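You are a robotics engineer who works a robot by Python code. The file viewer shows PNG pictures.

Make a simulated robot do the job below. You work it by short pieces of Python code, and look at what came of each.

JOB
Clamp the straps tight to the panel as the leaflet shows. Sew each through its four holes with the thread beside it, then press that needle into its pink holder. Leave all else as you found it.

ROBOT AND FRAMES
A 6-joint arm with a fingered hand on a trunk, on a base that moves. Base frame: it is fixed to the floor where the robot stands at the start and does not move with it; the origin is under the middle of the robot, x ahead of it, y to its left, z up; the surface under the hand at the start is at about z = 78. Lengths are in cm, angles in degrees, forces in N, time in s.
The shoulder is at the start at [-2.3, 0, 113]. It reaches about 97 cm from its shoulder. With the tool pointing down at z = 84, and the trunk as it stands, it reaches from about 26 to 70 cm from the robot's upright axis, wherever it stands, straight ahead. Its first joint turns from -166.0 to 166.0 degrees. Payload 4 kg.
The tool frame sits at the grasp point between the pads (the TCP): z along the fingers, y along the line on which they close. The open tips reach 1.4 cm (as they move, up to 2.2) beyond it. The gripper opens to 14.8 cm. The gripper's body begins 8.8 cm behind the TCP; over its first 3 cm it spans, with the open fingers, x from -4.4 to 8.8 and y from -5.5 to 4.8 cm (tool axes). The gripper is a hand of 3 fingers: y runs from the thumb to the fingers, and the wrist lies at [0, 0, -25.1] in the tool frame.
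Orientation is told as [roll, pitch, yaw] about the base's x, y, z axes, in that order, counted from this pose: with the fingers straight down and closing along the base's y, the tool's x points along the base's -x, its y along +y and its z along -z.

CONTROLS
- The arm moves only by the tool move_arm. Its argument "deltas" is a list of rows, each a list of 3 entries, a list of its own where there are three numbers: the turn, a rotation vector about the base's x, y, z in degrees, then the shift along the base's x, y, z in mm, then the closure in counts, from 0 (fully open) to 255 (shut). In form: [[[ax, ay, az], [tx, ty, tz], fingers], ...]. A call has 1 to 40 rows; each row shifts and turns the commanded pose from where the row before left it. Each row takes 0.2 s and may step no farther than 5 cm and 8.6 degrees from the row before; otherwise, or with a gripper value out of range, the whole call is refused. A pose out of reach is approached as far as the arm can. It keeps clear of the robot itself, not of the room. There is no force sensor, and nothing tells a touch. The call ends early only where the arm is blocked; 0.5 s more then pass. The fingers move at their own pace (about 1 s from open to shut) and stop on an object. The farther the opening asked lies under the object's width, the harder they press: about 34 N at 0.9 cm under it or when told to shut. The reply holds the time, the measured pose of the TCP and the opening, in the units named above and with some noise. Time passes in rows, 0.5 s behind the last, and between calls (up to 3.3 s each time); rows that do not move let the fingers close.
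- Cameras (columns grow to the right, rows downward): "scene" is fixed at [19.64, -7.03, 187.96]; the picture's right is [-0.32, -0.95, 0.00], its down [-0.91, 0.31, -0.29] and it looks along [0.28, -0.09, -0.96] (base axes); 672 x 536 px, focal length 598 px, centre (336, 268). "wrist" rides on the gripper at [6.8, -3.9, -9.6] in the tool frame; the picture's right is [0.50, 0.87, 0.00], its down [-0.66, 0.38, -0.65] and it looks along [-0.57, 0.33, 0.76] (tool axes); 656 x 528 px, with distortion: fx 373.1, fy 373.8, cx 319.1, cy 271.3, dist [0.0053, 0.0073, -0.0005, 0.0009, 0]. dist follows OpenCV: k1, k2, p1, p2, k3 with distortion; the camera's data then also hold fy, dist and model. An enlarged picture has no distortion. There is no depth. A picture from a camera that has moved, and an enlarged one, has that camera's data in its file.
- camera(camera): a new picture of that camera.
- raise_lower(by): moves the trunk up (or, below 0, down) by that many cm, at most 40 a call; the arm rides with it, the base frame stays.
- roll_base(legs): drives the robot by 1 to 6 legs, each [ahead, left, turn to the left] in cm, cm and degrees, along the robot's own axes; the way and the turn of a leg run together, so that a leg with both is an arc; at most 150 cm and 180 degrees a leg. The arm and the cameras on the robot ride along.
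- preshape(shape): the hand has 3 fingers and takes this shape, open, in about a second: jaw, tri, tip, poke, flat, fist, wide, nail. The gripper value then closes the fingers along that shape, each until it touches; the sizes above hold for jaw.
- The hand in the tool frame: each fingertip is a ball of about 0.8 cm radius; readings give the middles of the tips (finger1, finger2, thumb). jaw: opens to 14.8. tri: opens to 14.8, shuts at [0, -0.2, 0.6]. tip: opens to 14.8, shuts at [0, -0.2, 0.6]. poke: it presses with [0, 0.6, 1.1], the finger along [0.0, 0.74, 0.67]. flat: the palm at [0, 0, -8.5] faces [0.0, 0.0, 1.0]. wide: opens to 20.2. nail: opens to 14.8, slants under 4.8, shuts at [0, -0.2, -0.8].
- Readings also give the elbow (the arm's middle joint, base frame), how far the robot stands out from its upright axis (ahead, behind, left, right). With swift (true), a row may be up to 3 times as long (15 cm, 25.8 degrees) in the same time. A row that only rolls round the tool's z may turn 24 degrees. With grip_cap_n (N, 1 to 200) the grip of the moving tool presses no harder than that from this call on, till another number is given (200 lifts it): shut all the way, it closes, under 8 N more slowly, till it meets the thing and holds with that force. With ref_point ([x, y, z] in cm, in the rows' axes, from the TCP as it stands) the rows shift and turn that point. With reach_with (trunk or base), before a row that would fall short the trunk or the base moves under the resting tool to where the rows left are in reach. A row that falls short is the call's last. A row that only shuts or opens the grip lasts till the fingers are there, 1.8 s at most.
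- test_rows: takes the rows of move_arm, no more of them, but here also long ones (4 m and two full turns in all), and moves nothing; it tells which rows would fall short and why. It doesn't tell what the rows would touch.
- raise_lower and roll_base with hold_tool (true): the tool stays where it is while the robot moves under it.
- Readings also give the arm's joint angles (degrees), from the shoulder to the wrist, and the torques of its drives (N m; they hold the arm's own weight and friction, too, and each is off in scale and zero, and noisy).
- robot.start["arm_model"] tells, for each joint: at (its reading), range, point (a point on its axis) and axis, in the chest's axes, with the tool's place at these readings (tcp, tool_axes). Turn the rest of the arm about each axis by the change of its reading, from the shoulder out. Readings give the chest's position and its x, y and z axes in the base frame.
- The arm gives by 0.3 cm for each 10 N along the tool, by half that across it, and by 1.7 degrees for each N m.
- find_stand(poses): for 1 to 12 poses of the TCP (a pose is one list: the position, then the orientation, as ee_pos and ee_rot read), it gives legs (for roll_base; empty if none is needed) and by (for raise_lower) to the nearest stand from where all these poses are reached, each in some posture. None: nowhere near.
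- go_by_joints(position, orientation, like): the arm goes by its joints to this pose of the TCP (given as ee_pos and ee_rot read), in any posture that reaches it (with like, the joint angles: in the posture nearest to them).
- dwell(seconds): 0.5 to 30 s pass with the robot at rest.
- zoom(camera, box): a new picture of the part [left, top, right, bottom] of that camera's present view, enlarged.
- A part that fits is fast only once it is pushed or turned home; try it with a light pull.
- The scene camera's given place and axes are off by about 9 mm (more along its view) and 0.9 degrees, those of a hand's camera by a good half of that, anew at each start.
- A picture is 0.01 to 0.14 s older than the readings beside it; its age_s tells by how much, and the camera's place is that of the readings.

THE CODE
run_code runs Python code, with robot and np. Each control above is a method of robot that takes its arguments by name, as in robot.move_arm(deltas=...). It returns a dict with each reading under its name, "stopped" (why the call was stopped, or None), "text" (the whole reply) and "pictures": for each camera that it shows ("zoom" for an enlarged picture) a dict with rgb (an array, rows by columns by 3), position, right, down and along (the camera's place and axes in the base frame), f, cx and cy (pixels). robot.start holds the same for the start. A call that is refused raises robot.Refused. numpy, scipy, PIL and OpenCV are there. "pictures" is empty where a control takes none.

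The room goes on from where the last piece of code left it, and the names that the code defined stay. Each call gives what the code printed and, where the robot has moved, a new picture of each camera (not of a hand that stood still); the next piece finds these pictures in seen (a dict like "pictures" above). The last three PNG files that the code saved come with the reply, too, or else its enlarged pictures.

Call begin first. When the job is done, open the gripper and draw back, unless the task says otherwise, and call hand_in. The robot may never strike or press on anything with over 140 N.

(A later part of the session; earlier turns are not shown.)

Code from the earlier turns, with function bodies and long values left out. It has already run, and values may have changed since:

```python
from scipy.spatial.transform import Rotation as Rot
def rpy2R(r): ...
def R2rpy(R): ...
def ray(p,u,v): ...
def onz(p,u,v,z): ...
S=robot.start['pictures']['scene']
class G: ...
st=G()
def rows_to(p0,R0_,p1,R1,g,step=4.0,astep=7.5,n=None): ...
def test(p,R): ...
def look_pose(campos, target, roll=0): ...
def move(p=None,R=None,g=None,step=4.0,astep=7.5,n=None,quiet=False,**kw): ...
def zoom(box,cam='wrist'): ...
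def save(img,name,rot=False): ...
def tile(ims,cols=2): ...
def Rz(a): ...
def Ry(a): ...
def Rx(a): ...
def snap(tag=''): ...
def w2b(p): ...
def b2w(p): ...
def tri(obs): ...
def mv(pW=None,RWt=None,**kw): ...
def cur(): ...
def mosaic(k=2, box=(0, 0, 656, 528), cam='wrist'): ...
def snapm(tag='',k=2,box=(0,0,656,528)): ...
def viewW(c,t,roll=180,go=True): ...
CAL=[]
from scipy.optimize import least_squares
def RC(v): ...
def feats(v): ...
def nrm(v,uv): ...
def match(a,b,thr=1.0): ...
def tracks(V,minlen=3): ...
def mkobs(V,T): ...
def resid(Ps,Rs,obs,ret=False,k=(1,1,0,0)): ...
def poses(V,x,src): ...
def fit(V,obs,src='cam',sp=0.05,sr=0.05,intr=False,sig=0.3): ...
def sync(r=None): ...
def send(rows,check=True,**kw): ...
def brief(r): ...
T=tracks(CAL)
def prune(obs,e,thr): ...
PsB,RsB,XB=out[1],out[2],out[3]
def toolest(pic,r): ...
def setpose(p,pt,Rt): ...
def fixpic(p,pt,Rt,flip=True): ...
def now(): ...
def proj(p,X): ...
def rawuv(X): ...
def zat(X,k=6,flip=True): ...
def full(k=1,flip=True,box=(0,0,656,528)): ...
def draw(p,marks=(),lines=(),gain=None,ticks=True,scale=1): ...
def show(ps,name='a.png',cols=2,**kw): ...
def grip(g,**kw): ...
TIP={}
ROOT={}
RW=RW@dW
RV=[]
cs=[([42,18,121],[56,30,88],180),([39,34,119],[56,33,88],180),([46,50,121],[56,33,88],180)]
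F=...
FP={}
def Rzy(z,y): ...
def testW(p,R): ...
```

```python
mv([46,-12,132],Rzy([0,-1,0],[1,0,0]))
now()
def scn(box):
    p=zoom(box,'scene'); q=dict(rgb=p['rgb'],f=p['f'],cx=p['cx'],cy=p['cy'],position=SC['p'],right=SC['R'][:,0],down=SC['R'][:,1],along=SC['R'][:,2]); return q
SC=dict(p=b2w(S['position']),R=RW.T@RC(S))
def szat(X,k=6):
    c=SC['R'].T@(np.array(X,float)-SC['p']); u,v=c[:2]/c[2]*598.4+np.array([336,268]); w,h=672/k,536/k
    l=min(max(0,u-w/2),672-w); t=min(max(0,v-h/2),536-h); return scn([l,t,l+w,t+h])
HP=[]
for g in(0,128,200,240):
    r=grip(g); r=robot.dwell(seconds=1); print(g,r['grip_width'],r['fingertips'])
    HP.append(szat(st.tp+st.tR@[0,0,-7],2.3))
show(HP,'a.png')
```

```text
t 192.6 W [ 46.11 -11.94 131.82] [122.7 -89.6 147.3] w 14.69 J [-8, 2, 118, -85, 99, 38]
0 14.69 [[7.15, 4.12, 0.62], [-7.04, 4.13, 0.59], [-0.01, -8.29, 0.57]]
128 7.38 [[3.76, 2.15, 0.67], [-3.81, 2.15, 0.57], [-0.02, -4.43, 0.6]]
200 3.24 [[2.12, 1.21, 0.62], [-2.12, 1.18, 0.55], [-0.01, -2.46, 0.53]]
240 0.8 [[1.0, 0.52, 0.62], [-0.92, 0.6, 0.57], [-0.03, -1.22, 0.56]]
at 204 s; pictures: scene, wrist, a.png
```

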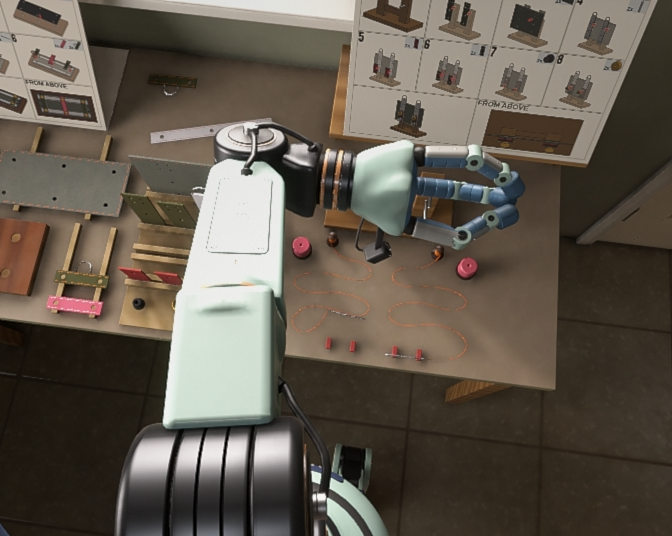

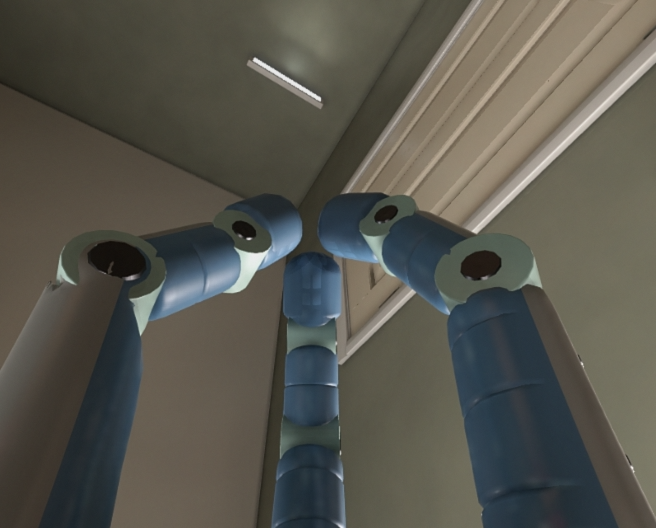

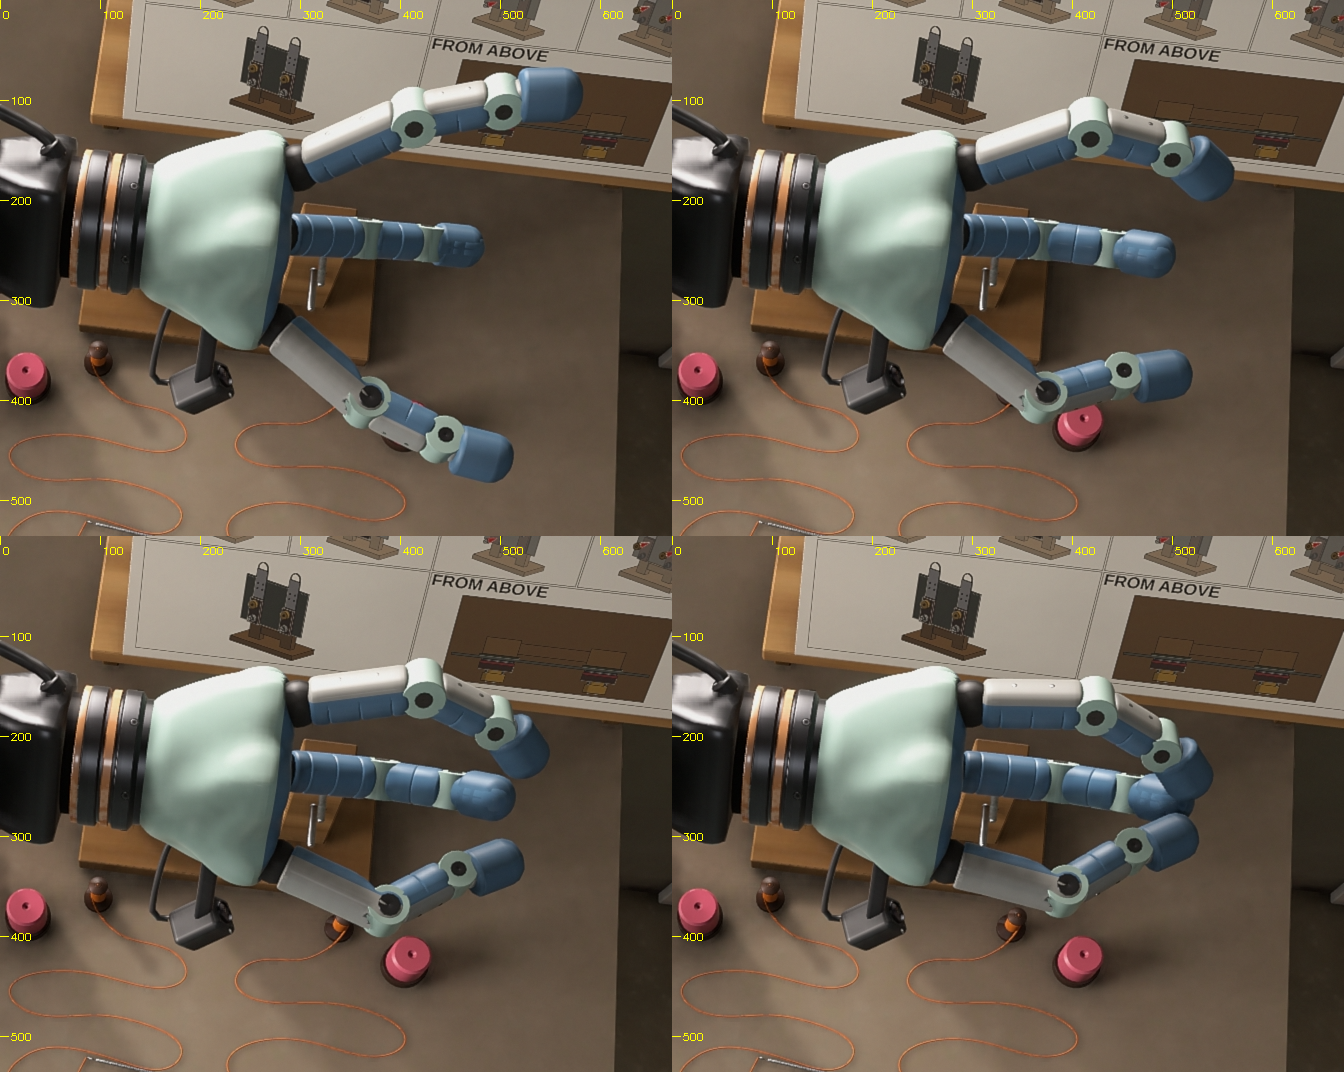

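```python
HP2=[];HW=[]
def shape(s):
    r=robot.preshape(shape=s); st.g=0; st.last=r; st.shape=s; return r
for s,gs in(('tip',(200,244)),('nail',(200,244)),('poke',(0,)),('tri',(244,))):
    r=shape(s); print(s,r['grip_width'],r['fingertips'])
    for g in gs:
        r=grip(g); r=robot.dwell(seconds=1); print(s,g,r['grip_width'],r['fingertips'])
        HP2.append(szat(st.tp+st.tR@[0,0,-4],3.3)); HW.append(full(1))
show(HP2,'a.png',cols=3); show(HW,'b.png',cols=3)
```

```text
tip 14.33 [[6.98, 4.01, 0.74], [-6.96, 4.04, 0.73], [-0.01, -8.2, 0.61]]
tip 200 3.16 [[1.97, 1.27, 0.58], [-2.1, 1.12, 0.53], [-0.03, -2.41, 0.57]]
tip 244 0.55 [[0.91, 0.49, 0.62], [-0.94, 0.48, 0.63], [-0.07, -1.11, 0.57]]
nail 13.87 [[6.96, 4.04, 0.72], [-7.02, 4.03, 0.63], [0.05, -8.05, 0.63]]
nail 200 3.14 [[1.97, 1.22, -0.79], [-2.07, 1.2, -0.78], [0.02, -2.42, -0.78]]
nail 244 0.59 [[1.03, 0.57, -0.81], [-0.99, 0.5, -0.75], [0.03, -1.07, -0.83]]
poke 0.0 [[1.54, 0.73, -2.9], [-1.53, 0.75, -2.93], [0.05, 0.54, 0.47]]
poke 0 0.0 [[1.62, 0.91, -3.27], [-1.74, 0.99, -3.21], [-0.01, 0.03, 0.53]]
tri 14.18 [[6.96, 4.01, 0.64], [-7.01, 4.04, 0.54], [-0.04, -8.03, 0.7]]
tri 244 0.53 [[0.91, 0.49, 0.57], [-0.96, 0.52, 0.53], [0.02, -1.1, 0.61]]
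at 231 s; pictures: scene, wrist, b.png
```

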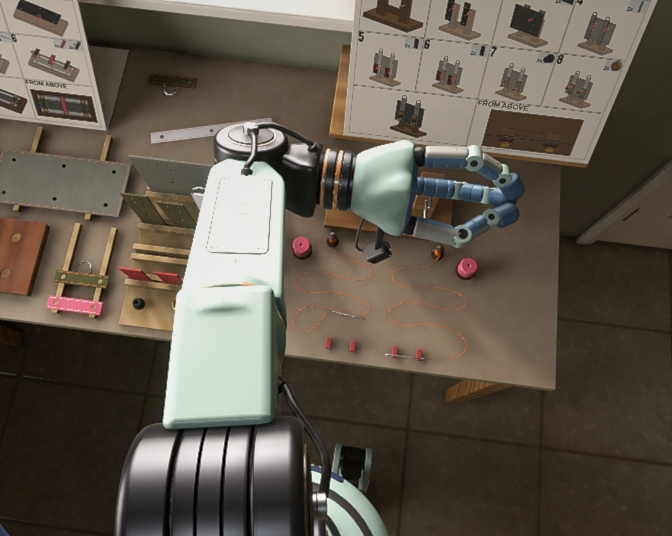

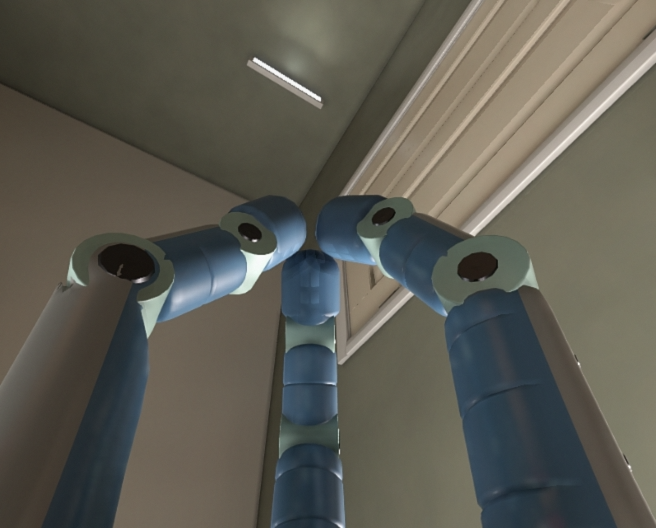

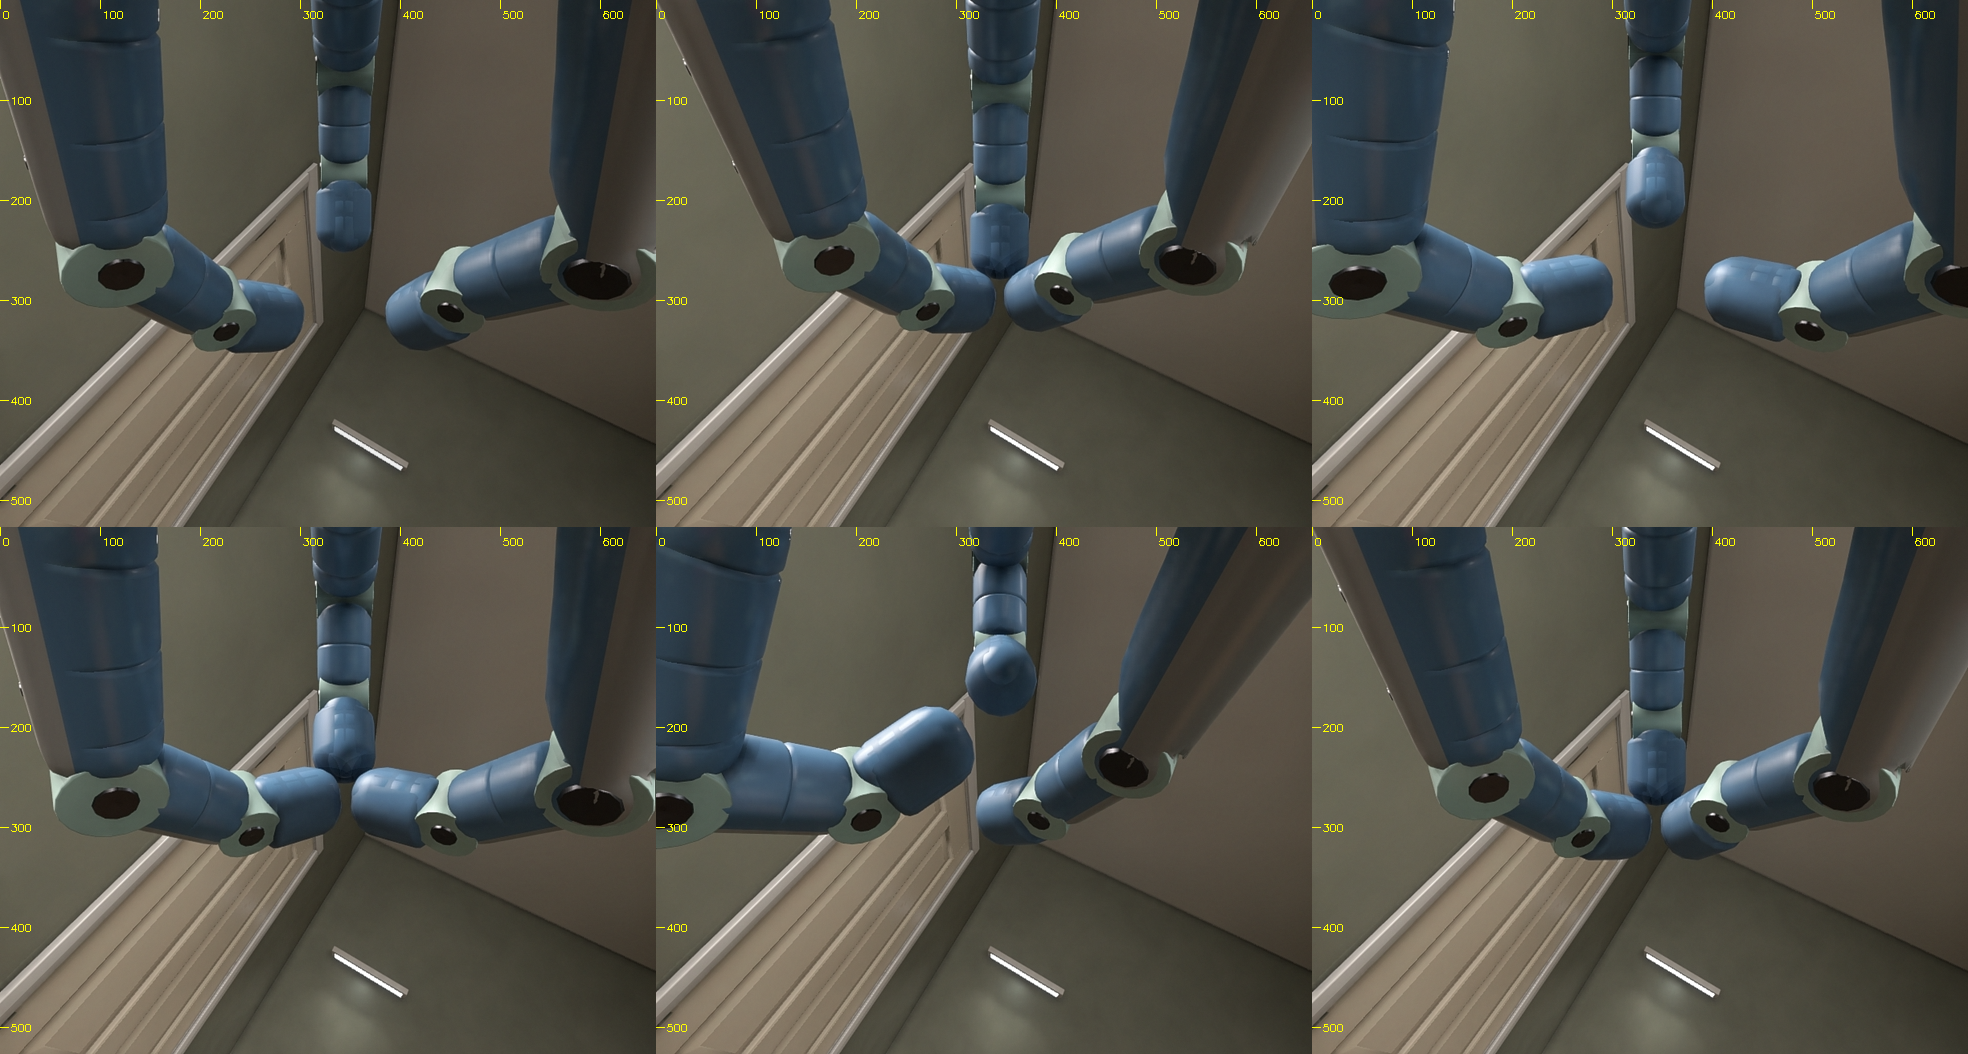

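View /workdir/runs/start0/a.png

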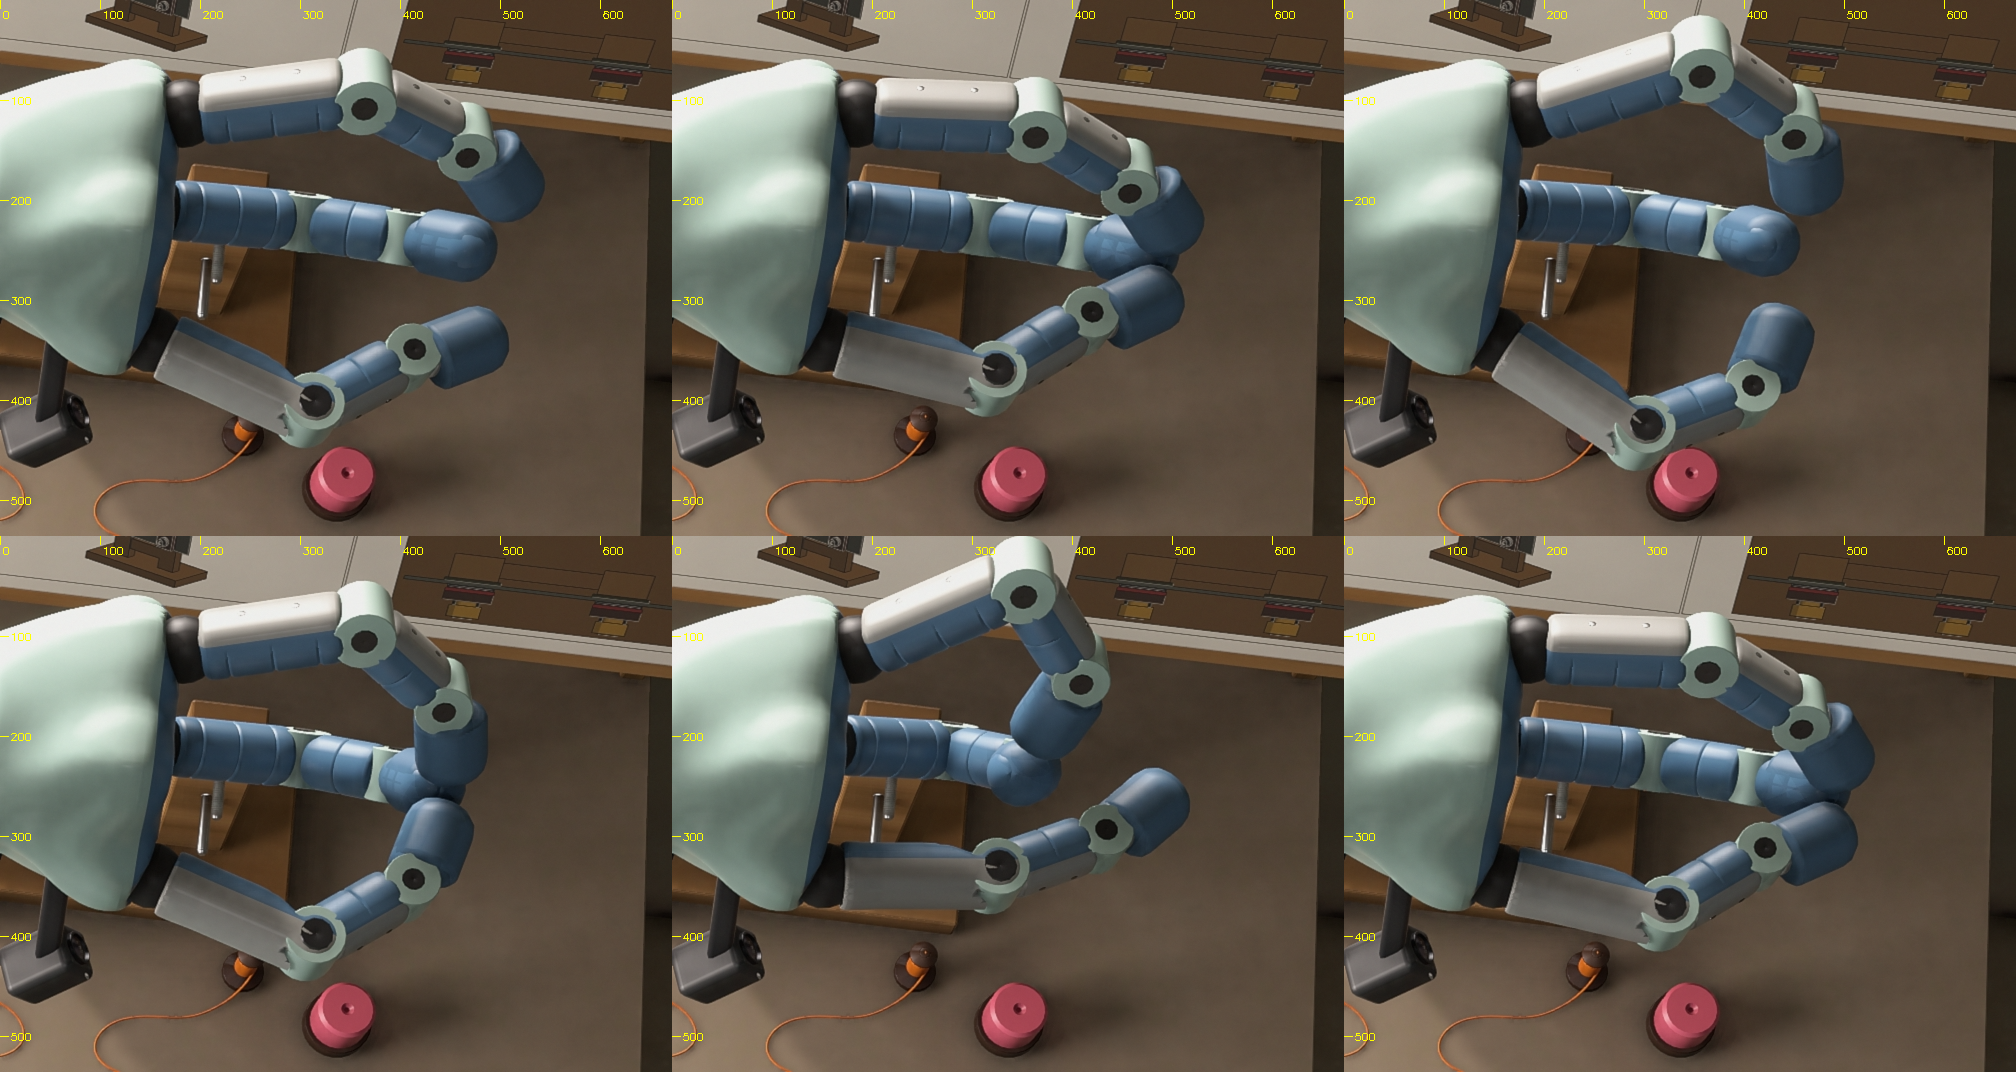

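```python
HPpose=(st.tp.copy(),st.tR.copy())
shape('jaw')
mv([48,-5,122],rpy2R([0,0,-90]))
mv([36,-30,115],rpy2R([0,0,-90]))
SZ=[szat(x,6) for x in([62,-3.5,90],[41,31,80],[57,31,90],[55,-19,81])]
mk=[TIP[n] for n in TIP]+[FP[n] for n in('C1','N1','C2','N2','G1TL','G1BR','G2TL','S1TL','S2BR','PLTL','holdL')]
show(SZ,'a.png',marks=mk)
```

```text
t 238.2 W [ 48.16  -4.68 121.67] [  0.2  -0.1 -90.2] w 14.73 J [19, -1, 95, 2, 78, -17]
t 240.4 W [ 36.11 -29.81 114.66] [  0.2   0.  -90.2] w 14.73 J [57, 10, 97, 7, 69, -57]
at 241 s; pictures: scene, wrist, a.png
```

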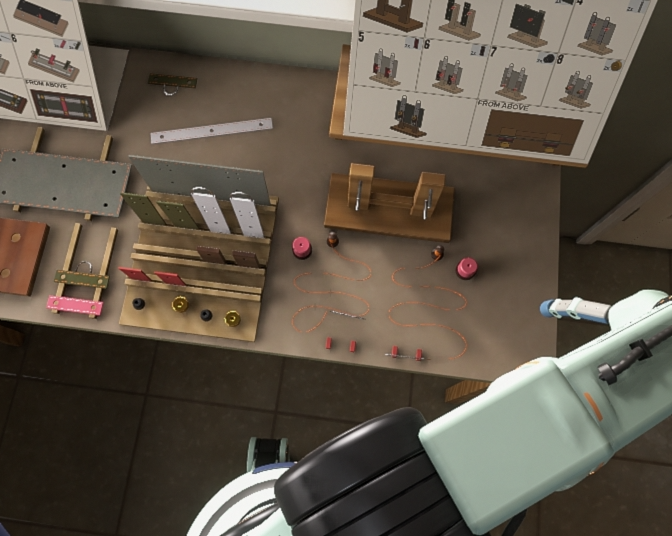

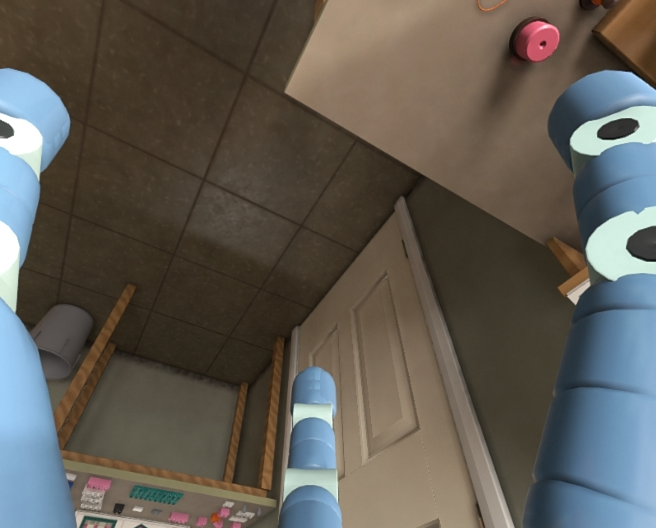

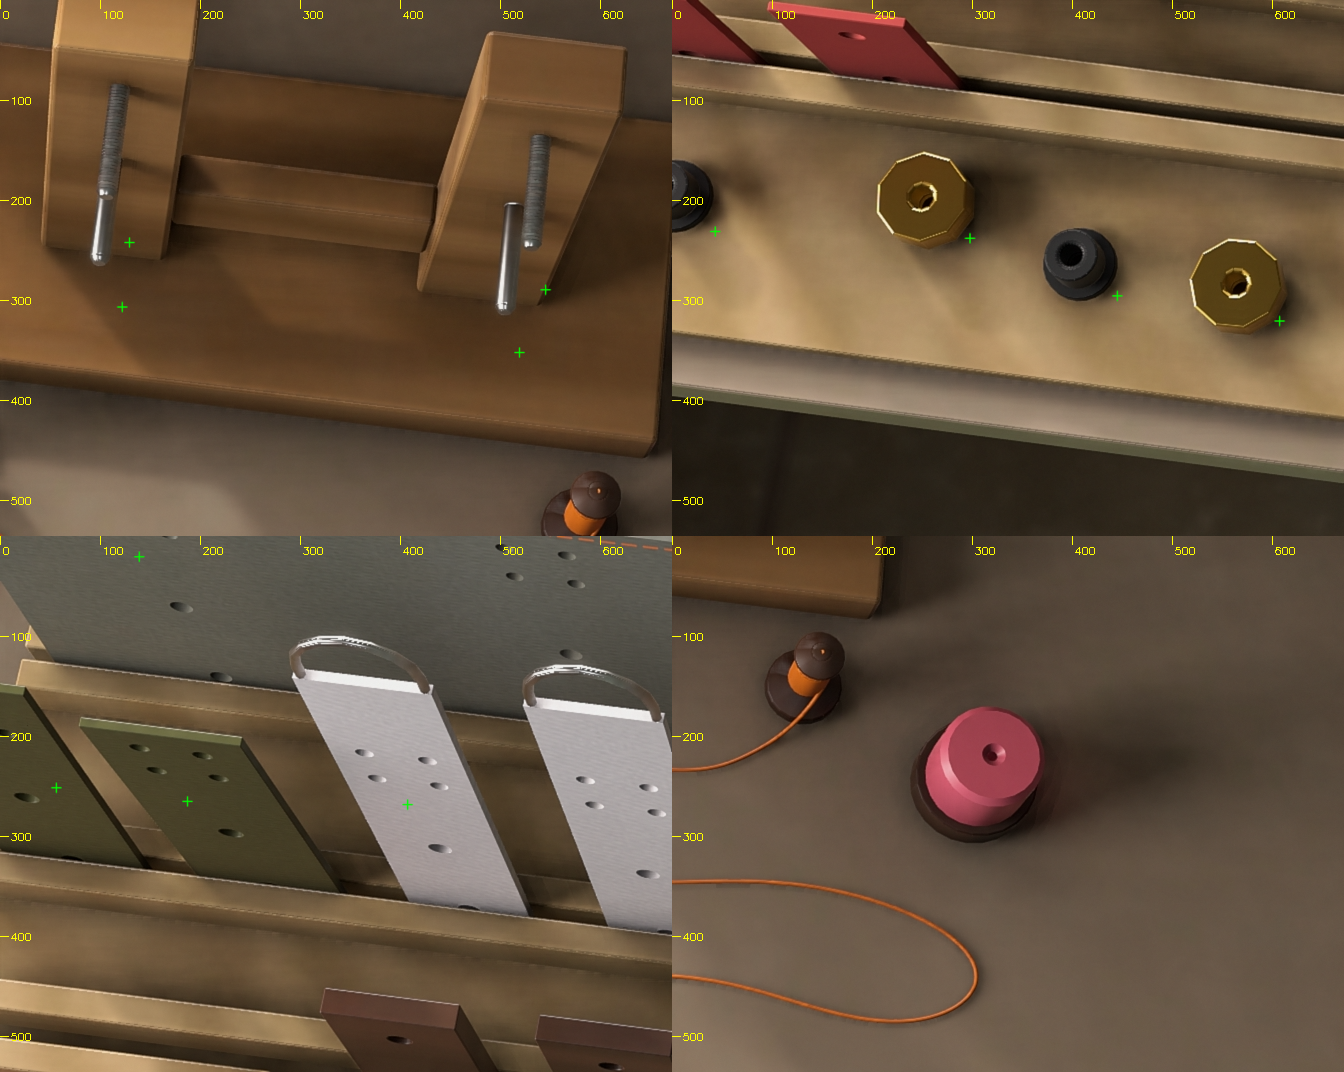

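```python
obsA=mkobs(CAL,T); eA,XA=resid(PsB,RsB,obsA,True)
MAPX=[];MAPD=[]
for n,t in enumerate(T):
    if np.linalg.norm(eA[obsA[1]==n],axis=1).max()<1.0 and len(t)>=4:
        for i,k in t: MAPX.append(b2w(XA[n])); MAPD.append(CAL[i]['de'][k])
MAPX=np.array(MAPX); MAPD=np.array(MAPD); print(MAPX.shape)
c=MAPX[MAPX[:,0]>72]; A=np.c_[np.ones(len(c)),c[:,1],c[:,2]-92]; co=np.linalg.lstsq(A,c[:,0],rcond=None)[0]; print('leaflet plane X=',co,np.median(np.abs(A@co-c[:,0])))
def mapmatch(p,gate):
    q=dict(rgb=p['rgb']); k,d=feats(q); uv=proj(p,MAPX); out=[]
    D=2-2*d@MAPD.T
    near=np.linalg.norm(k[:,None]-uv[None],axis=2)<gate
    D[~near]=9; j=D.argmin(1); ok=D[np.arange(len(k)),j]<0.12
    return k[ok],MAPX[j[ok]]
L=[(SZ[0],TIP['LU'],(105,197)),(SZ[0],TIP['LL'],(99,262)),(SZ[0],TIP['RU'],(532,245)),(SZ[0],TIP['RL'],(503,311)),(SZ[1],FP['N1'],(250,196)),(SZ[1],FP['C2'],(399,254)),(SZ[1],FP['N2'],(564,283)),
(SZ[2],FP['G2TL'],(139,212)),(SZ[2],FP['G2TR'],(202,219)),(SZ[2],FP['S1TL'],(364,216)),(SZ[2],FP['S1TR'],(427,225)),(SZ[2],FP['S1S'],(440,312)),(SZ[2],FP['S2TL'],(585,244)),(SZ[2],FP['PLS'],(181,71))]
nman=len(L)
for b in([340,0,508,134],[480,20,648,154]):
    p=scn(b); k,X=mapmatch(p,60); L+=[(p,x,uv) for x,uv in zip(X,k)]
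print(len(L))
SC0=dict(SC)
def f(x):
    R=Rot.from_rotvec(x[3:],degrees=True).as_matrix()@SC0['R']; P=SC0['p']+x[:3]; e=[]
    for i,(p,X,uv) in enumerate(L):
        c=R.T@(X-P); e.append((c[:2]/c[2]-(np.array(uv)-[p['cx'],p['cy']])/p['f'])*3590*(1 if i<nman else 0.5))
    return np.array(e).ravel()
s=least_squares(f,np.zeros(6),loss='soft_l1',f_scale=1.5); s=least_squares(f,s.x,loss='cauchy',f_scale=1.5); print(s.x,s.fun[:2*nman].round(1),np.median(np.abs(s.fun[2*nman:])))
SC=dict(p=SC0['p']+s.x[:3],R=Rot.from_rotvec(s.x[3:],degrees=True).as_matrix()@SC0['R']); print(SC)
def setsc(p): p.update(position=SC['p'],right=SC['R'][:,0],down=SC['R'][:,1],along=SC['R'][:,2])
for p in HP+HP2+SZ: setsc(p)
tp,tR=HPpose
def intool(p,uv,x0=-0.85):
    o,d=ray(p,*uv); o=tR.T@(o-tp); d=tR.T@d; return (o+d*(x0-o[0])/d[0])[1:].round(2)
for p,l in zip(HP,[[(371,396),(446,434)],[(375,392),(452,370)],[(390,368),(459,332)],[(396,349),(462,309)]]): print([intool(p,uv) for uv in l])
print('nail',[intool(HP2[2],uv) for uv in[(1648-1344,424),(1753-1344,385)]],[intool(HP2[3],uv) for uv in[(317,933-536),(413,879-536)]],'poke',[intool(HP2[4],uv) for uv in[(1001-672,865-536),(1106-672,829-536)]])
print('base',intool(HP[0],(278,318),0),'palm',[intool(HP[0],uv,0) for uv in[(240,349),(145,270),(145,190),(70,215)]],'cam',[intool(HP[0],uv,6.8) for uv in[(170,380),(187,412),(234,392)]])
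```

```text
(1520, 3)
leaflet plane X= [73.868  0.053  0.458] 0.58637395478884
161
[ 0.716 -0.426 -1.715 -0.416  0.642  0.394] [-0.7  0.7 -2.   1.4 -4.3  4.5 -2.2  2.3  0.6 -0.3  1.2  1.5  1.  -0.6  0.1 -0.5  1.1  0.3 -0.2  0.8  0.2 -0.3  0.4  0.8  1.9  0.7  0.2  0.3] 0.18482271185212548
{'p': array([ 21.455,   1.822, 186.245]), 'R': array([[ 0.129, -0.952,  0.278],
       [-0.992, -0.125,  0.03 ],
       [ 0.006, -0.28 , -0.96 ]])}
[array([-6.51, -4.82]), array([-7.73, -1.69])]
[array([-6.32, -4.67]), array([-4.97, -1.6 ])]
[array([-5.21, -4.14]), array([-3.27, -1.41])]
[array([-4.35, -3.95]), array([-2.24, -1.35])]
nail [array([-5.95, -4.43]), array([-4.39, -1.52])] [array([-5.09, -4.12]), array([-3.09, -1.48])] poke [array([-2.97, -3.92]), array([-1.47, -0.97])]
base [-3.3  -8.83] palm [array([ -4.88, -10.28]), array([ -1.86, -14.66]), array([  1.84, -15.11]), array([  0.25, -18.17])] cam [array([ -4.4 , -12.96]), array([ -5.85, -12.  ]), array([-4.6 , -9.93])]
at 245 s; pictures: 383_zoom.png, 384_zoom.png
```

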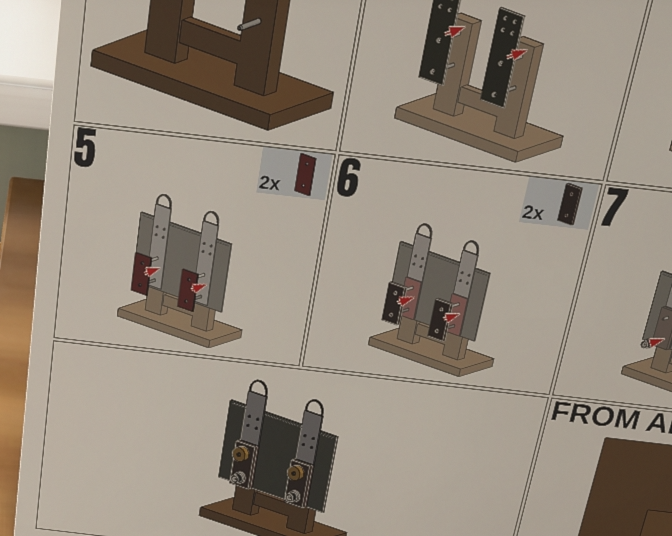

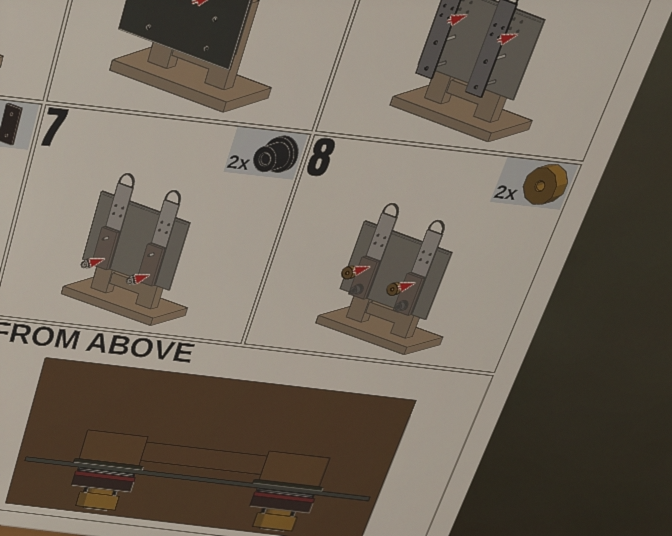

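```python
def g2r(g): return np.interp(g,[0,128,200,240,244,255],[8.25,4.38,2.44,1.15,1.07,0.8])
def r2g(r): return int(round(np.interp(r,[0.8,1.07,1.15,2.44,4.38,8.25],[255,244,240,200,128,0])))
def hand(r,nail=False):
    rr=[1.0,1.22,2.46,4.43,8.29]
    J1=[np.interp(r,rr,[4.2,4.35,5.21,6.32,6.51]),np.interp(r,rr,[-3.9,-3.95,-4.14,-4.67,-4.82])]
    J2=[np.interp(r,rr,[2.05,2.24,3.27,4.97,7.73]),np.interp(r,rr,[-1.35,-1.35,-1.41,-1.6,-1.69])]
    tip=[r,0.58]
    if nail: J1=[np.interp(r,[1.07,2.42],[5.09,5.95]),-4.2]; J2=[r+2.0,-1.5]; tip=[r,-0.8]
    ch=np.array([[3.3,-8.83],J1,J2,tip]); P=[];N=[]
    for nm,a in(('f1',30),('f2',150),('th',270)):
        c,s=np.cos(np.radians(a)),np.sin(np.radians(a))
        for i in range(3):
            for t in np.linspace(0,1,5,endpoint=False):
                q=ch[i]*(1-t)+ch[i+1]*t; P.append([q[0]*c,q[0]*s,q[1],0.88]); N.append(nm+str(i))
        P.append([r*c,r*s,tip[1],0.8]); N.append(nm+'tip')
    for z in(-9.5,-11,-12.6):
        for a in range(0,360,20): P.append([3.8*np.cos(np.radians(a)),3.8*np.sin(np.radians(a)),z,1.0]); N.append('palm')
    for z in(-15,-18): P.append([0,0,z,4.0]); N.append('neck')
    for z in(-21,-25.1): P.append([0,0,z,6.0]); N.append('wrist')
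    P.append([7.3,-4.2,-11,2.1]); N.append('cam')
    return np.array(P),N
ENV=dict(table=([35.5,-36,0],[97,120,78.0]),jigbase=([60.3,-15.4,78],[71.5,8.7,79.7]),postL=([64.33,0.6,79],[67.4,4.65,95.1]),postR=([64.33,-11.35,79],[67.4,-7.3,95.1]),
 riser=([72.5,-40,78],[97,10,92.3]),rack=([37,18,78],[65.5,43.1,78.8]),rails=([44,18,78],[65,43.1,80.7]),
 G1=([56.1,37.85,79],[56.9,42.4,93.1]),G2=([55.8,31.5,79],[56.4,36.1,93.1]),S1=([56.2,25.6,79],[57.1,29.4,99]),S2=([56.2,19.3,79],[57.1,23,99]),P=([62.7,19,79],[63.5,42.1,94.1]),
 R1=([45,38,79],[45.5,42.1,87.3]),R2=([45,31.8,79],[45.5,35.8,87.3]),B1=([50.1,25.5,79],[51,29.5,87.2]),B2=([50.1,19.1,79],[51,23.1,87.2]),
 holdL=([53.7,10.3,78],[57.3,13.9,81.3]),holdR=([53.7,-20.6,78],[57.3,-17,81.3]),spoolL=([57,5.5,78],[59,7.5,81.2]),spoolR=([57,-14.2,78],[59,-12.2,81.2]),
 leaf2=([72,43,78],[95,100,115]))
for n in TIP: ENV['stud'+n]=(TIP[n]-[0,.3,.3],ROOT[n]+[0,.3,.3])
def clear(p,R,r=None,skip=(),nail=None,top=3,hskip=()):
    r=g2r(st.g) if r is None else r; nail=(getattr(st,'shape','jaw')=='nail') if nail is None else nail
    H,N=hand(r,nail); X=H[:,:3]@R.T+np.array(p); out=[]
    keep=np.array([not any(n.endswith(h) or n.startswith(h) for h in hskip) for n in N])
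    for n,(lo,hi) in ENV.items():
        if n in skip: continue
        q=np.maximum(np.array(lo)-X,X-np.array(hi)); d=np.linalg.norm(np.maximum(q,0),axis=1)+np.minimum(q.max(1),0)-H[:,3]; d[~keep]=99
        out.append((round(float(d.min()),2),n,N[d.argmin()]))
    d=((73.6+0.03*X[:,1]+0.44*(X[:,2]-92))-X[:,0])*0.915-H[:,3]; d[(X[:,1]>9+H[:,3])|(X[:,2]<88)|(X[:,2]>128)]=99
    out.append((round(float(d.min()),2),'leaflet',N[d.argmin()]))
    return sorted(out)[:top]
def pathclear(p1,R1,r=None,skip=(),p0=None,R0_=None,hskip=()):
    if p0 is None: p0,R0_=cur()
    rv=Rot.from_matrix(R1@R0_.T).as_rotvec(); n=int(max(np.linalg.norm(np.array(p1)-p0)/1.0,np.linalg.norm(rv)/0.08))+1
    return min(clear(p0+(np.array(p1)-p0)*t,Rot.from_rotvec(rv*t).as_matrix()@R0_,r,skip,top=1,hskip=hskip)[0] for t in np.linspace(0,1,n+1)[1:])
def go(p=None,R=None,margin=0.8,skip=(),hskip=(),**kw):
    p0,R0_=cur(); p=p0 if p is None else np.array(p,float); R=R0_ if R is None else R
    c=pathclear(p,R,skip=skip,hskip=hskip)
    if c[0]<margin: raise RuntimeError('clearance %s'%(c,))
    return mv(p,R,**kw)
def view(c,t,roll=180,**kw):
    p,R=look_pose(np.array(c,float),t,roll); go(p,R,**kw); now()
go([48,-5,115],rpy2R([0,0,-90]))
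go([46,30,112],rpy2R([0,0,-45]))
GV=[]
for c,t in [([39,37,107],[56,37,89]),([44,51,107],[56,37,89]),([42,26,112],[56,37,90])]:
    view(c,t); GV.append([zat([56.3,y,z],5) for y in(40.1,33.8) for z in(90.5,84)])
show([GV[0][0],GV[0][2],GV[1][0],GV[1][2],GV[0][1],GV[1][1]],'a.png',cols=2,gain=1.3)
```

```text
t 250.1 W [ 48.16  -5.08 114.51] [  0.1  -0.2 -90.2] w 14.73 J [19, 1, 105, 2, 67, -18]
t 252.7 W [ 46.21  29.98 111.55] [  0.    0.1 -45.4] w 14.73 J [-31, 8, 102, -4, 64, -10]
t 254.2 W [47.69 37.28 97.65] [  1.   -2.1 -30.6] w 14.73 J [-37, 25, 102, -9, 46, -15]
t 257.5 W [49.61 44.44 97.65] [  2.2  -4.2 -80. ] w 14.73 J [-43, 34, 86, -12, 56, 41]
t 261.6 W [ 48.21  30.57 101.75] [-0.9  1.8  7.6] w 14.73 J [-30, 18, 104, -4, 53, -63]
at 263 s; pictures: scene, wrist, a.png
```

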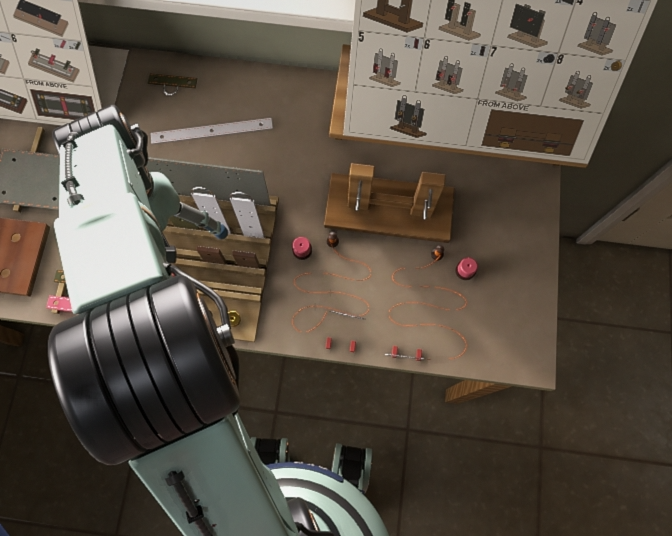

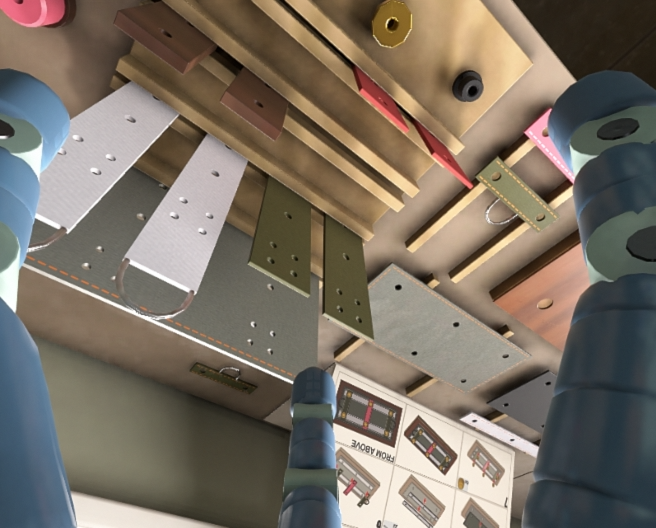

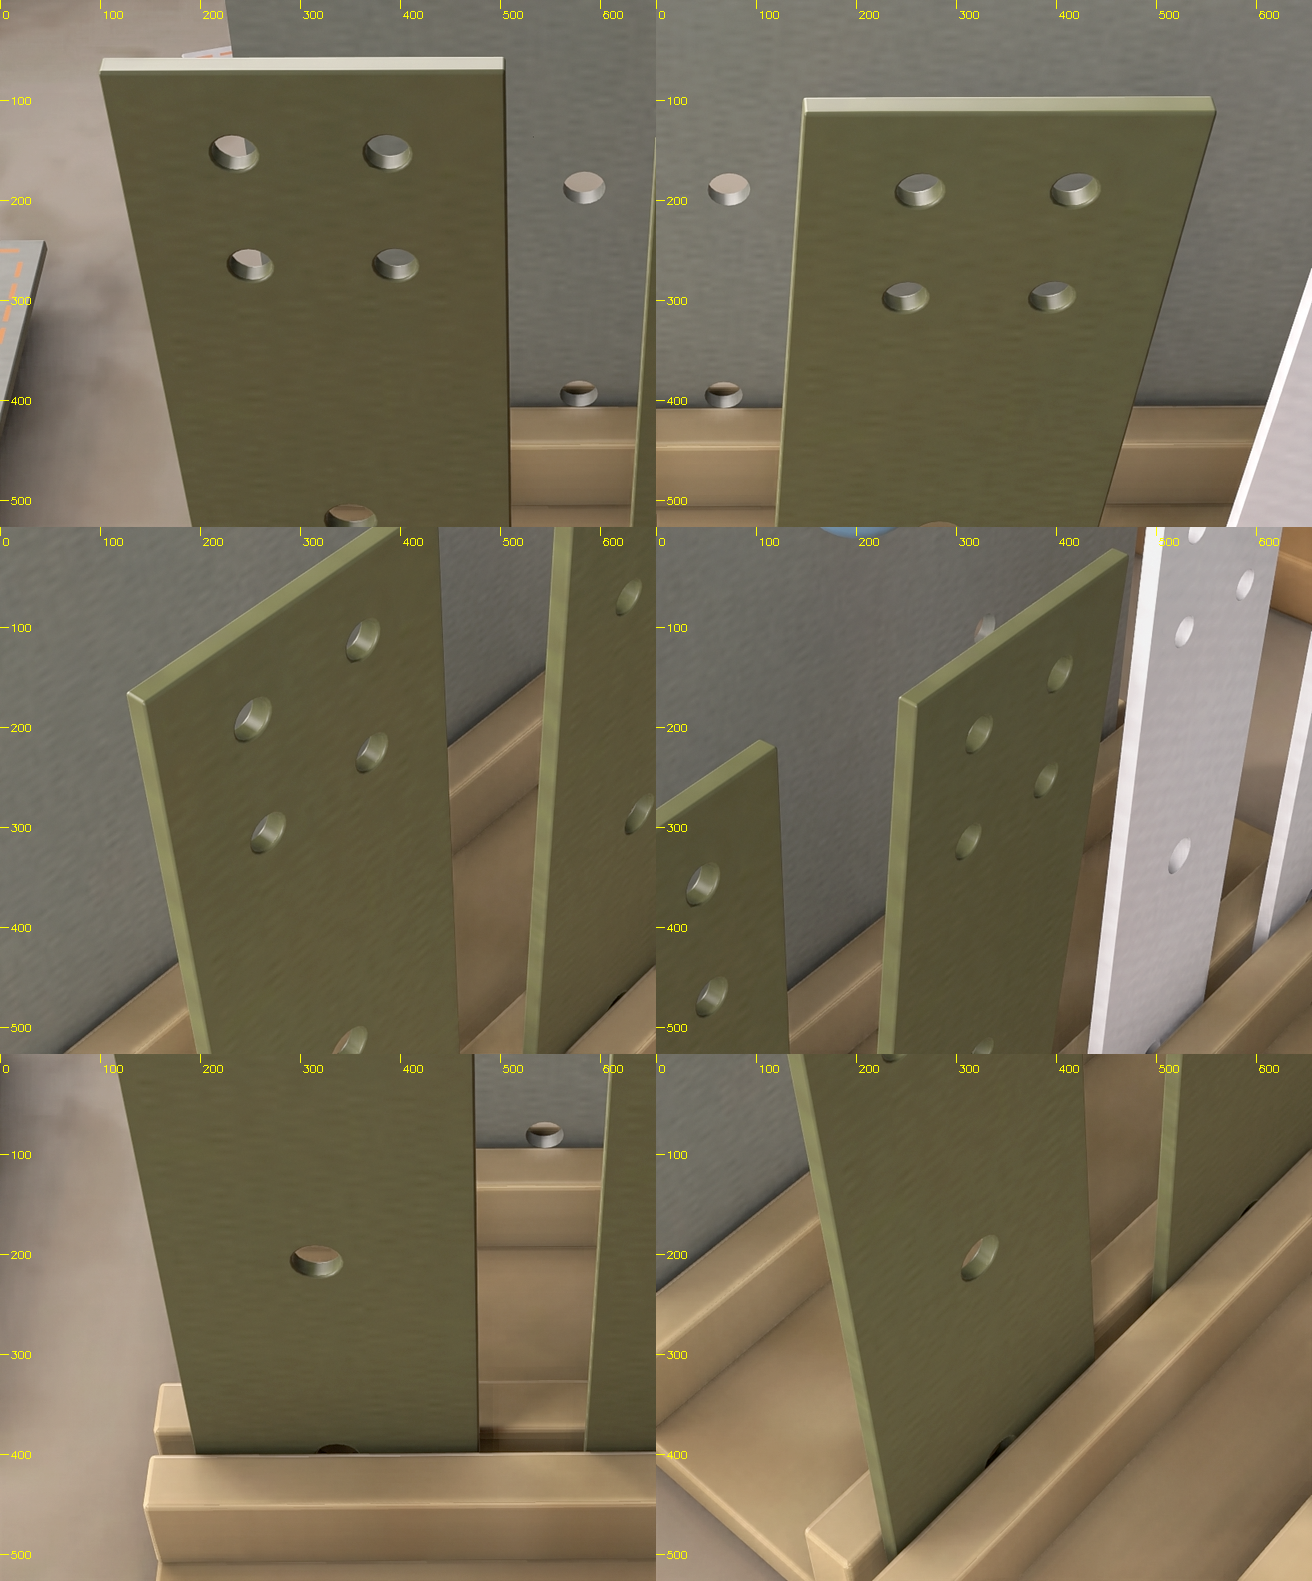

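```python
from scipy.ndimage import map_coordinates, gaussian_filter
def seg(a,b,n=None):
    a=np.array(a,float);b=np.array(b,float); n=n or max(6,int(np.linalg.norm(b-a)/0.15)); return a+(b-a)*np.linspace(0.03,0.97,n)[:,None]
def circ(c,r,ax=0,n=24,a0=0,a1=360):
    t=np.radians(np.linspace(a0,a1,n)); o=np.zeros((n,3)); i,j=[(1,2),(2,0),(0,1)][ax]; o[:,i]=r*np.cos(t); o[:,j]=r*np.sin(t); return o+np.array(c,float)
def smooth(p):
    if 'sm' not in p: p['sm']=[gaussian_filter(np.sqrt(p['rgb'][...,c].astype(np.float32)+4)*16,0.9) for c in range(3)]
    return p['sm']
def projd(p,X,d):
    # d: small tool-pose error (cm, deg) about the camera
    if d is None: return proj(p,X)
    Xc=(X-p['position']-d[:3])@Rot.from_rotvec(d[3:],degrees=True).as_matrix()+p['position']; return proj(p,Xc)
def edgefit(pics,model,par,free,prior=None,Rs=(20,10,5,3),groups=None,sp=0.035,sr=0.04,thr=1.5,verbose=True,sig=0.6):
    par=dict(par); prior=prior or {}; p0=dict(par)
    ng=0 if groups is None else max(groups)+1
    x=np.r_[[par[k] for k in free],np.zeros(6*ng)]
    def un(x):
        q=dict(par); q.update(zip(free,x[:len(free)])); return q,x[len(free):].reshape(ng,6)
    def gd(D,i): return None if (groups is None or groups[i]<0) else D[groups[i]]
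    for Rr in Rs:
        q,D=un(x); M=[]
        for i,p in enumerate(pics):
            ls=model(q,p); uv=[projd(p,L,gd(D,i)) for L in ls]
            tg=np.concatenate([np.gradient(u,axis=0) for u in uv]); uv=np.concatenate(uv)
            nr=np.c_[-tg[:,1],tg[:,0]]/(np.linalg.norm(tg,axis=1)[:,None]+1e-9); h,w=p['rgb'].shape[:2]
            s=np.arange(-Rr-1,Rr+1.01,0.5); pts=uv[:,None]+s[None,:,None]*nr[:,None]
            g=np.sqrt(sum(np.gradient(map_coordinates(c,[pts[...,1],pts[...,0]],order=1,mode='nearest'),0.5,axis=1)**2 for c in smooth(p)))
            gw=g*np.exp(-0.5*(s/(Rr*0.8))**2); pk=np.zeros_like(g,bool); pk[:,1:-1]=(g[:,1:-1]>=g[:,:-2])&(g[:,1:-1]>g[:,2:]); gw[~pk]=0
            j=np.clip(gw.argmax(1),1,len(s)-2); ii=np.arange(len(j)); a,b,c=g[ii,j-1],g[ii,j],g[ii,j+1]
            off=s[j]+0.25*np.clip((a-c)/(a-2*b+c-1e-9),-1,1)
            ok=(gw.max(1)>thr)&(uv[:,0]>3)&(uv[:,0]<w-4)&(uv[:,1]>3)&(uv[:,1]<h-4)
            if 'mask' in p:
                ok&=p['mask'][np.clip(uv[:,1],0,h-1).astype(int),np.clip(uv[:,0],0,w-1).astype(int)]
            M.append((ok,(uv+off[:,None]*nr)[ok],nr[ok]))
        fs=max(1.0,Rr/5)
        def f(x,raw=False):
            q,D=un(x); e=[]
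            for i,p in enumerate(pics):
                ok,t,nr=M[i]; e.append(((projd(p,np.concatenate(model(q,p))[ok],gd(D,i))-t)*nr).sum(1))
            if raw: return e
            e=np.concatenate(e)/fs; e=np.sign(e)*np.sqrt(np.log1p(e*e))*fs/sig/2
            return np.r_[e,[(q[k]-p0[k])/prior.get(k,100) for k in free],(D/np.array([sp]*3+[sr]*3)).ravel()]
        s_=least_squares(f,x,method='lm',max_nfev=15*(len(x)+1)); x=s_.x
    q,D=un(x); e=f(x,True)
    if verbose:
        sd=np.sqrt(np.diag(np.linalg.pinv(s_.jac.T@s_.jac)))
        print(' '.join('%s=%.3f(%.3f)'%(k,q[k],sd[i]) for i,k in enumerate(free)),'| n',[len(a) for a in e],'med',[round(float(np.median(np.abs(a))),1) if len(a) else 0 for a in e])
        if ng and verbose>1: print(D)
    q['_D']=D; return q
def poseof(q): return np.array([q['x'],q['y'],q['z']]),Rot.from_euler('xyz',[q['rx'],q['ry'],q['rz']],degrees=True).as_matrix()
def platelines(q,p,zmin=None):
    o,R=poseof(q); w=q['w']/2; top=q['top']; bot=q.get('zlo',q['bot']); t=q['t']; L=[]
    if 'side' not in p.setdefault('_c',{}).setdefault(q['id'],{}): p['_c'][q['id']]['side']=R.T@(p['position']-o)
    c=p['_c'][q['id']]['side']; hi=q.get('zhi',top); n=q.get('n',40)
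    if hi>=top:
        L+=[seg([0,-w,top],[0,w,top],25)]
        if c[2]>top: L+=[seg([t,-w,top],[t,w,top],25)]
    for s in q.get('sides',(-1,1)):
        L+=[seg([0,s*w,bot],[0,s*w,hi],n)]
        if c[1]*s>w+2: L+=[seg([t,s*w,bot],[t,s*w,hi],n)]
    if 'zlo' not in q: L+=[seg([0,-w,bot],[0,w,bot],25)]
    for y0 in q.get('cols',(0,)):
        for z in(0,-5):
            if bot+0.3<z<hi: L.append(circ([0,y0,z],q['rs']))
        if 'z1' in q:
            for z in(q['z1'],q['z1']-q['dz']):
                if z<hi:
                    for s in(-1,1): L.append(circ([0,y0+s*q['dy']/2,z],q['rw']))
    return [l@R.T+o for l in L]
GM=dict(w=4.5,top=7.9,bot=-6.3,t=0.2,rs=0.38,rw=0.29,z1=6.9,dz=1.8,dy=1.8,rx=0,ry=0,rz=0)
qG1=dict(GM,id='G1',x=56.35,y=40.12,z=85.1,ry=2,zlo=-4); qG2=dict(GM,id='G2',x=55.95,y=33.8,z=85.1,zlo=-4)
pics=[p for v in GV for p in v[:2]]; gr=[0,0,1,1,2,2]
PS=['x','y','z','rx','ry','rz']
qG1=edgefit(pics,platelines,qG1,PS,groups=gr)
qG1=edgefit(pics,platelines,qG1,PS+['w','top','t','rs','rw','z1','dz','dy'],groups=gr,Rs=(8,5,3),verbose=2)
pics2=[p for v in GV for p in v[2:]]
qG2=edgefit(pics2,platelines,qG2,PS,groups=gr)
qG2=edgefit(pics2,platelines,qG2,PS+['w','top','t','rs','rw','z1','dz','dy'],groups=gr,Rs=(8,5,3),verbose=2)
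save(tile([draw(p,lines=platelines(q,p)) for p,q in[(pics[2],qG1),(pics2[4],qG2)]]),'a.png')
```

```text
x=56.156(0.024) y=40.111(0.024) z=85.426(0.023) rx=-0.075(0.032) ry=1.382(0.041) rz=-0.033(0.064) | n [174, 68, 180, 86, 204, 127] med [0.5, 0.3, 0.5, 0.4, 0.5, 0.3]
x=56.258(0.038) y=40.114(0.024) z=85.442(0.055) rx=-0.096(0.030) ry=1.412(0.046) rz=-0.106(0.051) w=4.539(0.010) top=7.972(0.021) t=-0.002(0.003) rs=0.370(0.003) rw=0.282(0.001) z1=6.753(0.018) dz=1.788(0.006) dy=1.791(0.005) | n [214, 78, 222, 116, 262, 147] med [0.3, 0.3, 0.3, 0.1, 0.3, 0.3]
[[ 0.06  -0.026 -0.011 -0.003  0.022 -0.029]
 [-0.012  0.014 -0.013 -0.011 -0.008 -0.019]
 [-0.049  0.012  0.023  0.025 -0.009  0.055]]
x=55.908(0.024) y=33.863(0.025) z=85.355(0.023) rx=-0.065(0.033) ry=-1.460(0.041) rz=-0.204(0.061) | n [168, 71, 176, 99, 223, 184] med [0.5, 0.3, 0.5, 0.4, 0.6, 0.5]
x=55.958(0.038) y=33.858(0.026) z=85.424(0.055) rx=-0.079(0.031) ry=-1.422(0.044) rz=-0.116(0.048) w=4.529(0.010) top=7.975(0.021) t=-0.000(0.002) rs=0.371(0.003) rw=0.283(0.001) z1=6.753(0.018) dz=1.789(0.006) dy=1.792(0.005) | n [201, 82, 226, 121, 260, 193] med [0.3, 0.3, 0.2, 0.1, 0.3, 0.2]
[[ 0.062 -0.035 -0.021 -0.032  0.022 -0.004]
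 [-0.002  0.016 -0.012  0.018 -0.008 -0.004]
 [-0.06   0.02   0.034  0.028 -0.007  0.02 ]]
at 263 s; pictures: a.png
```

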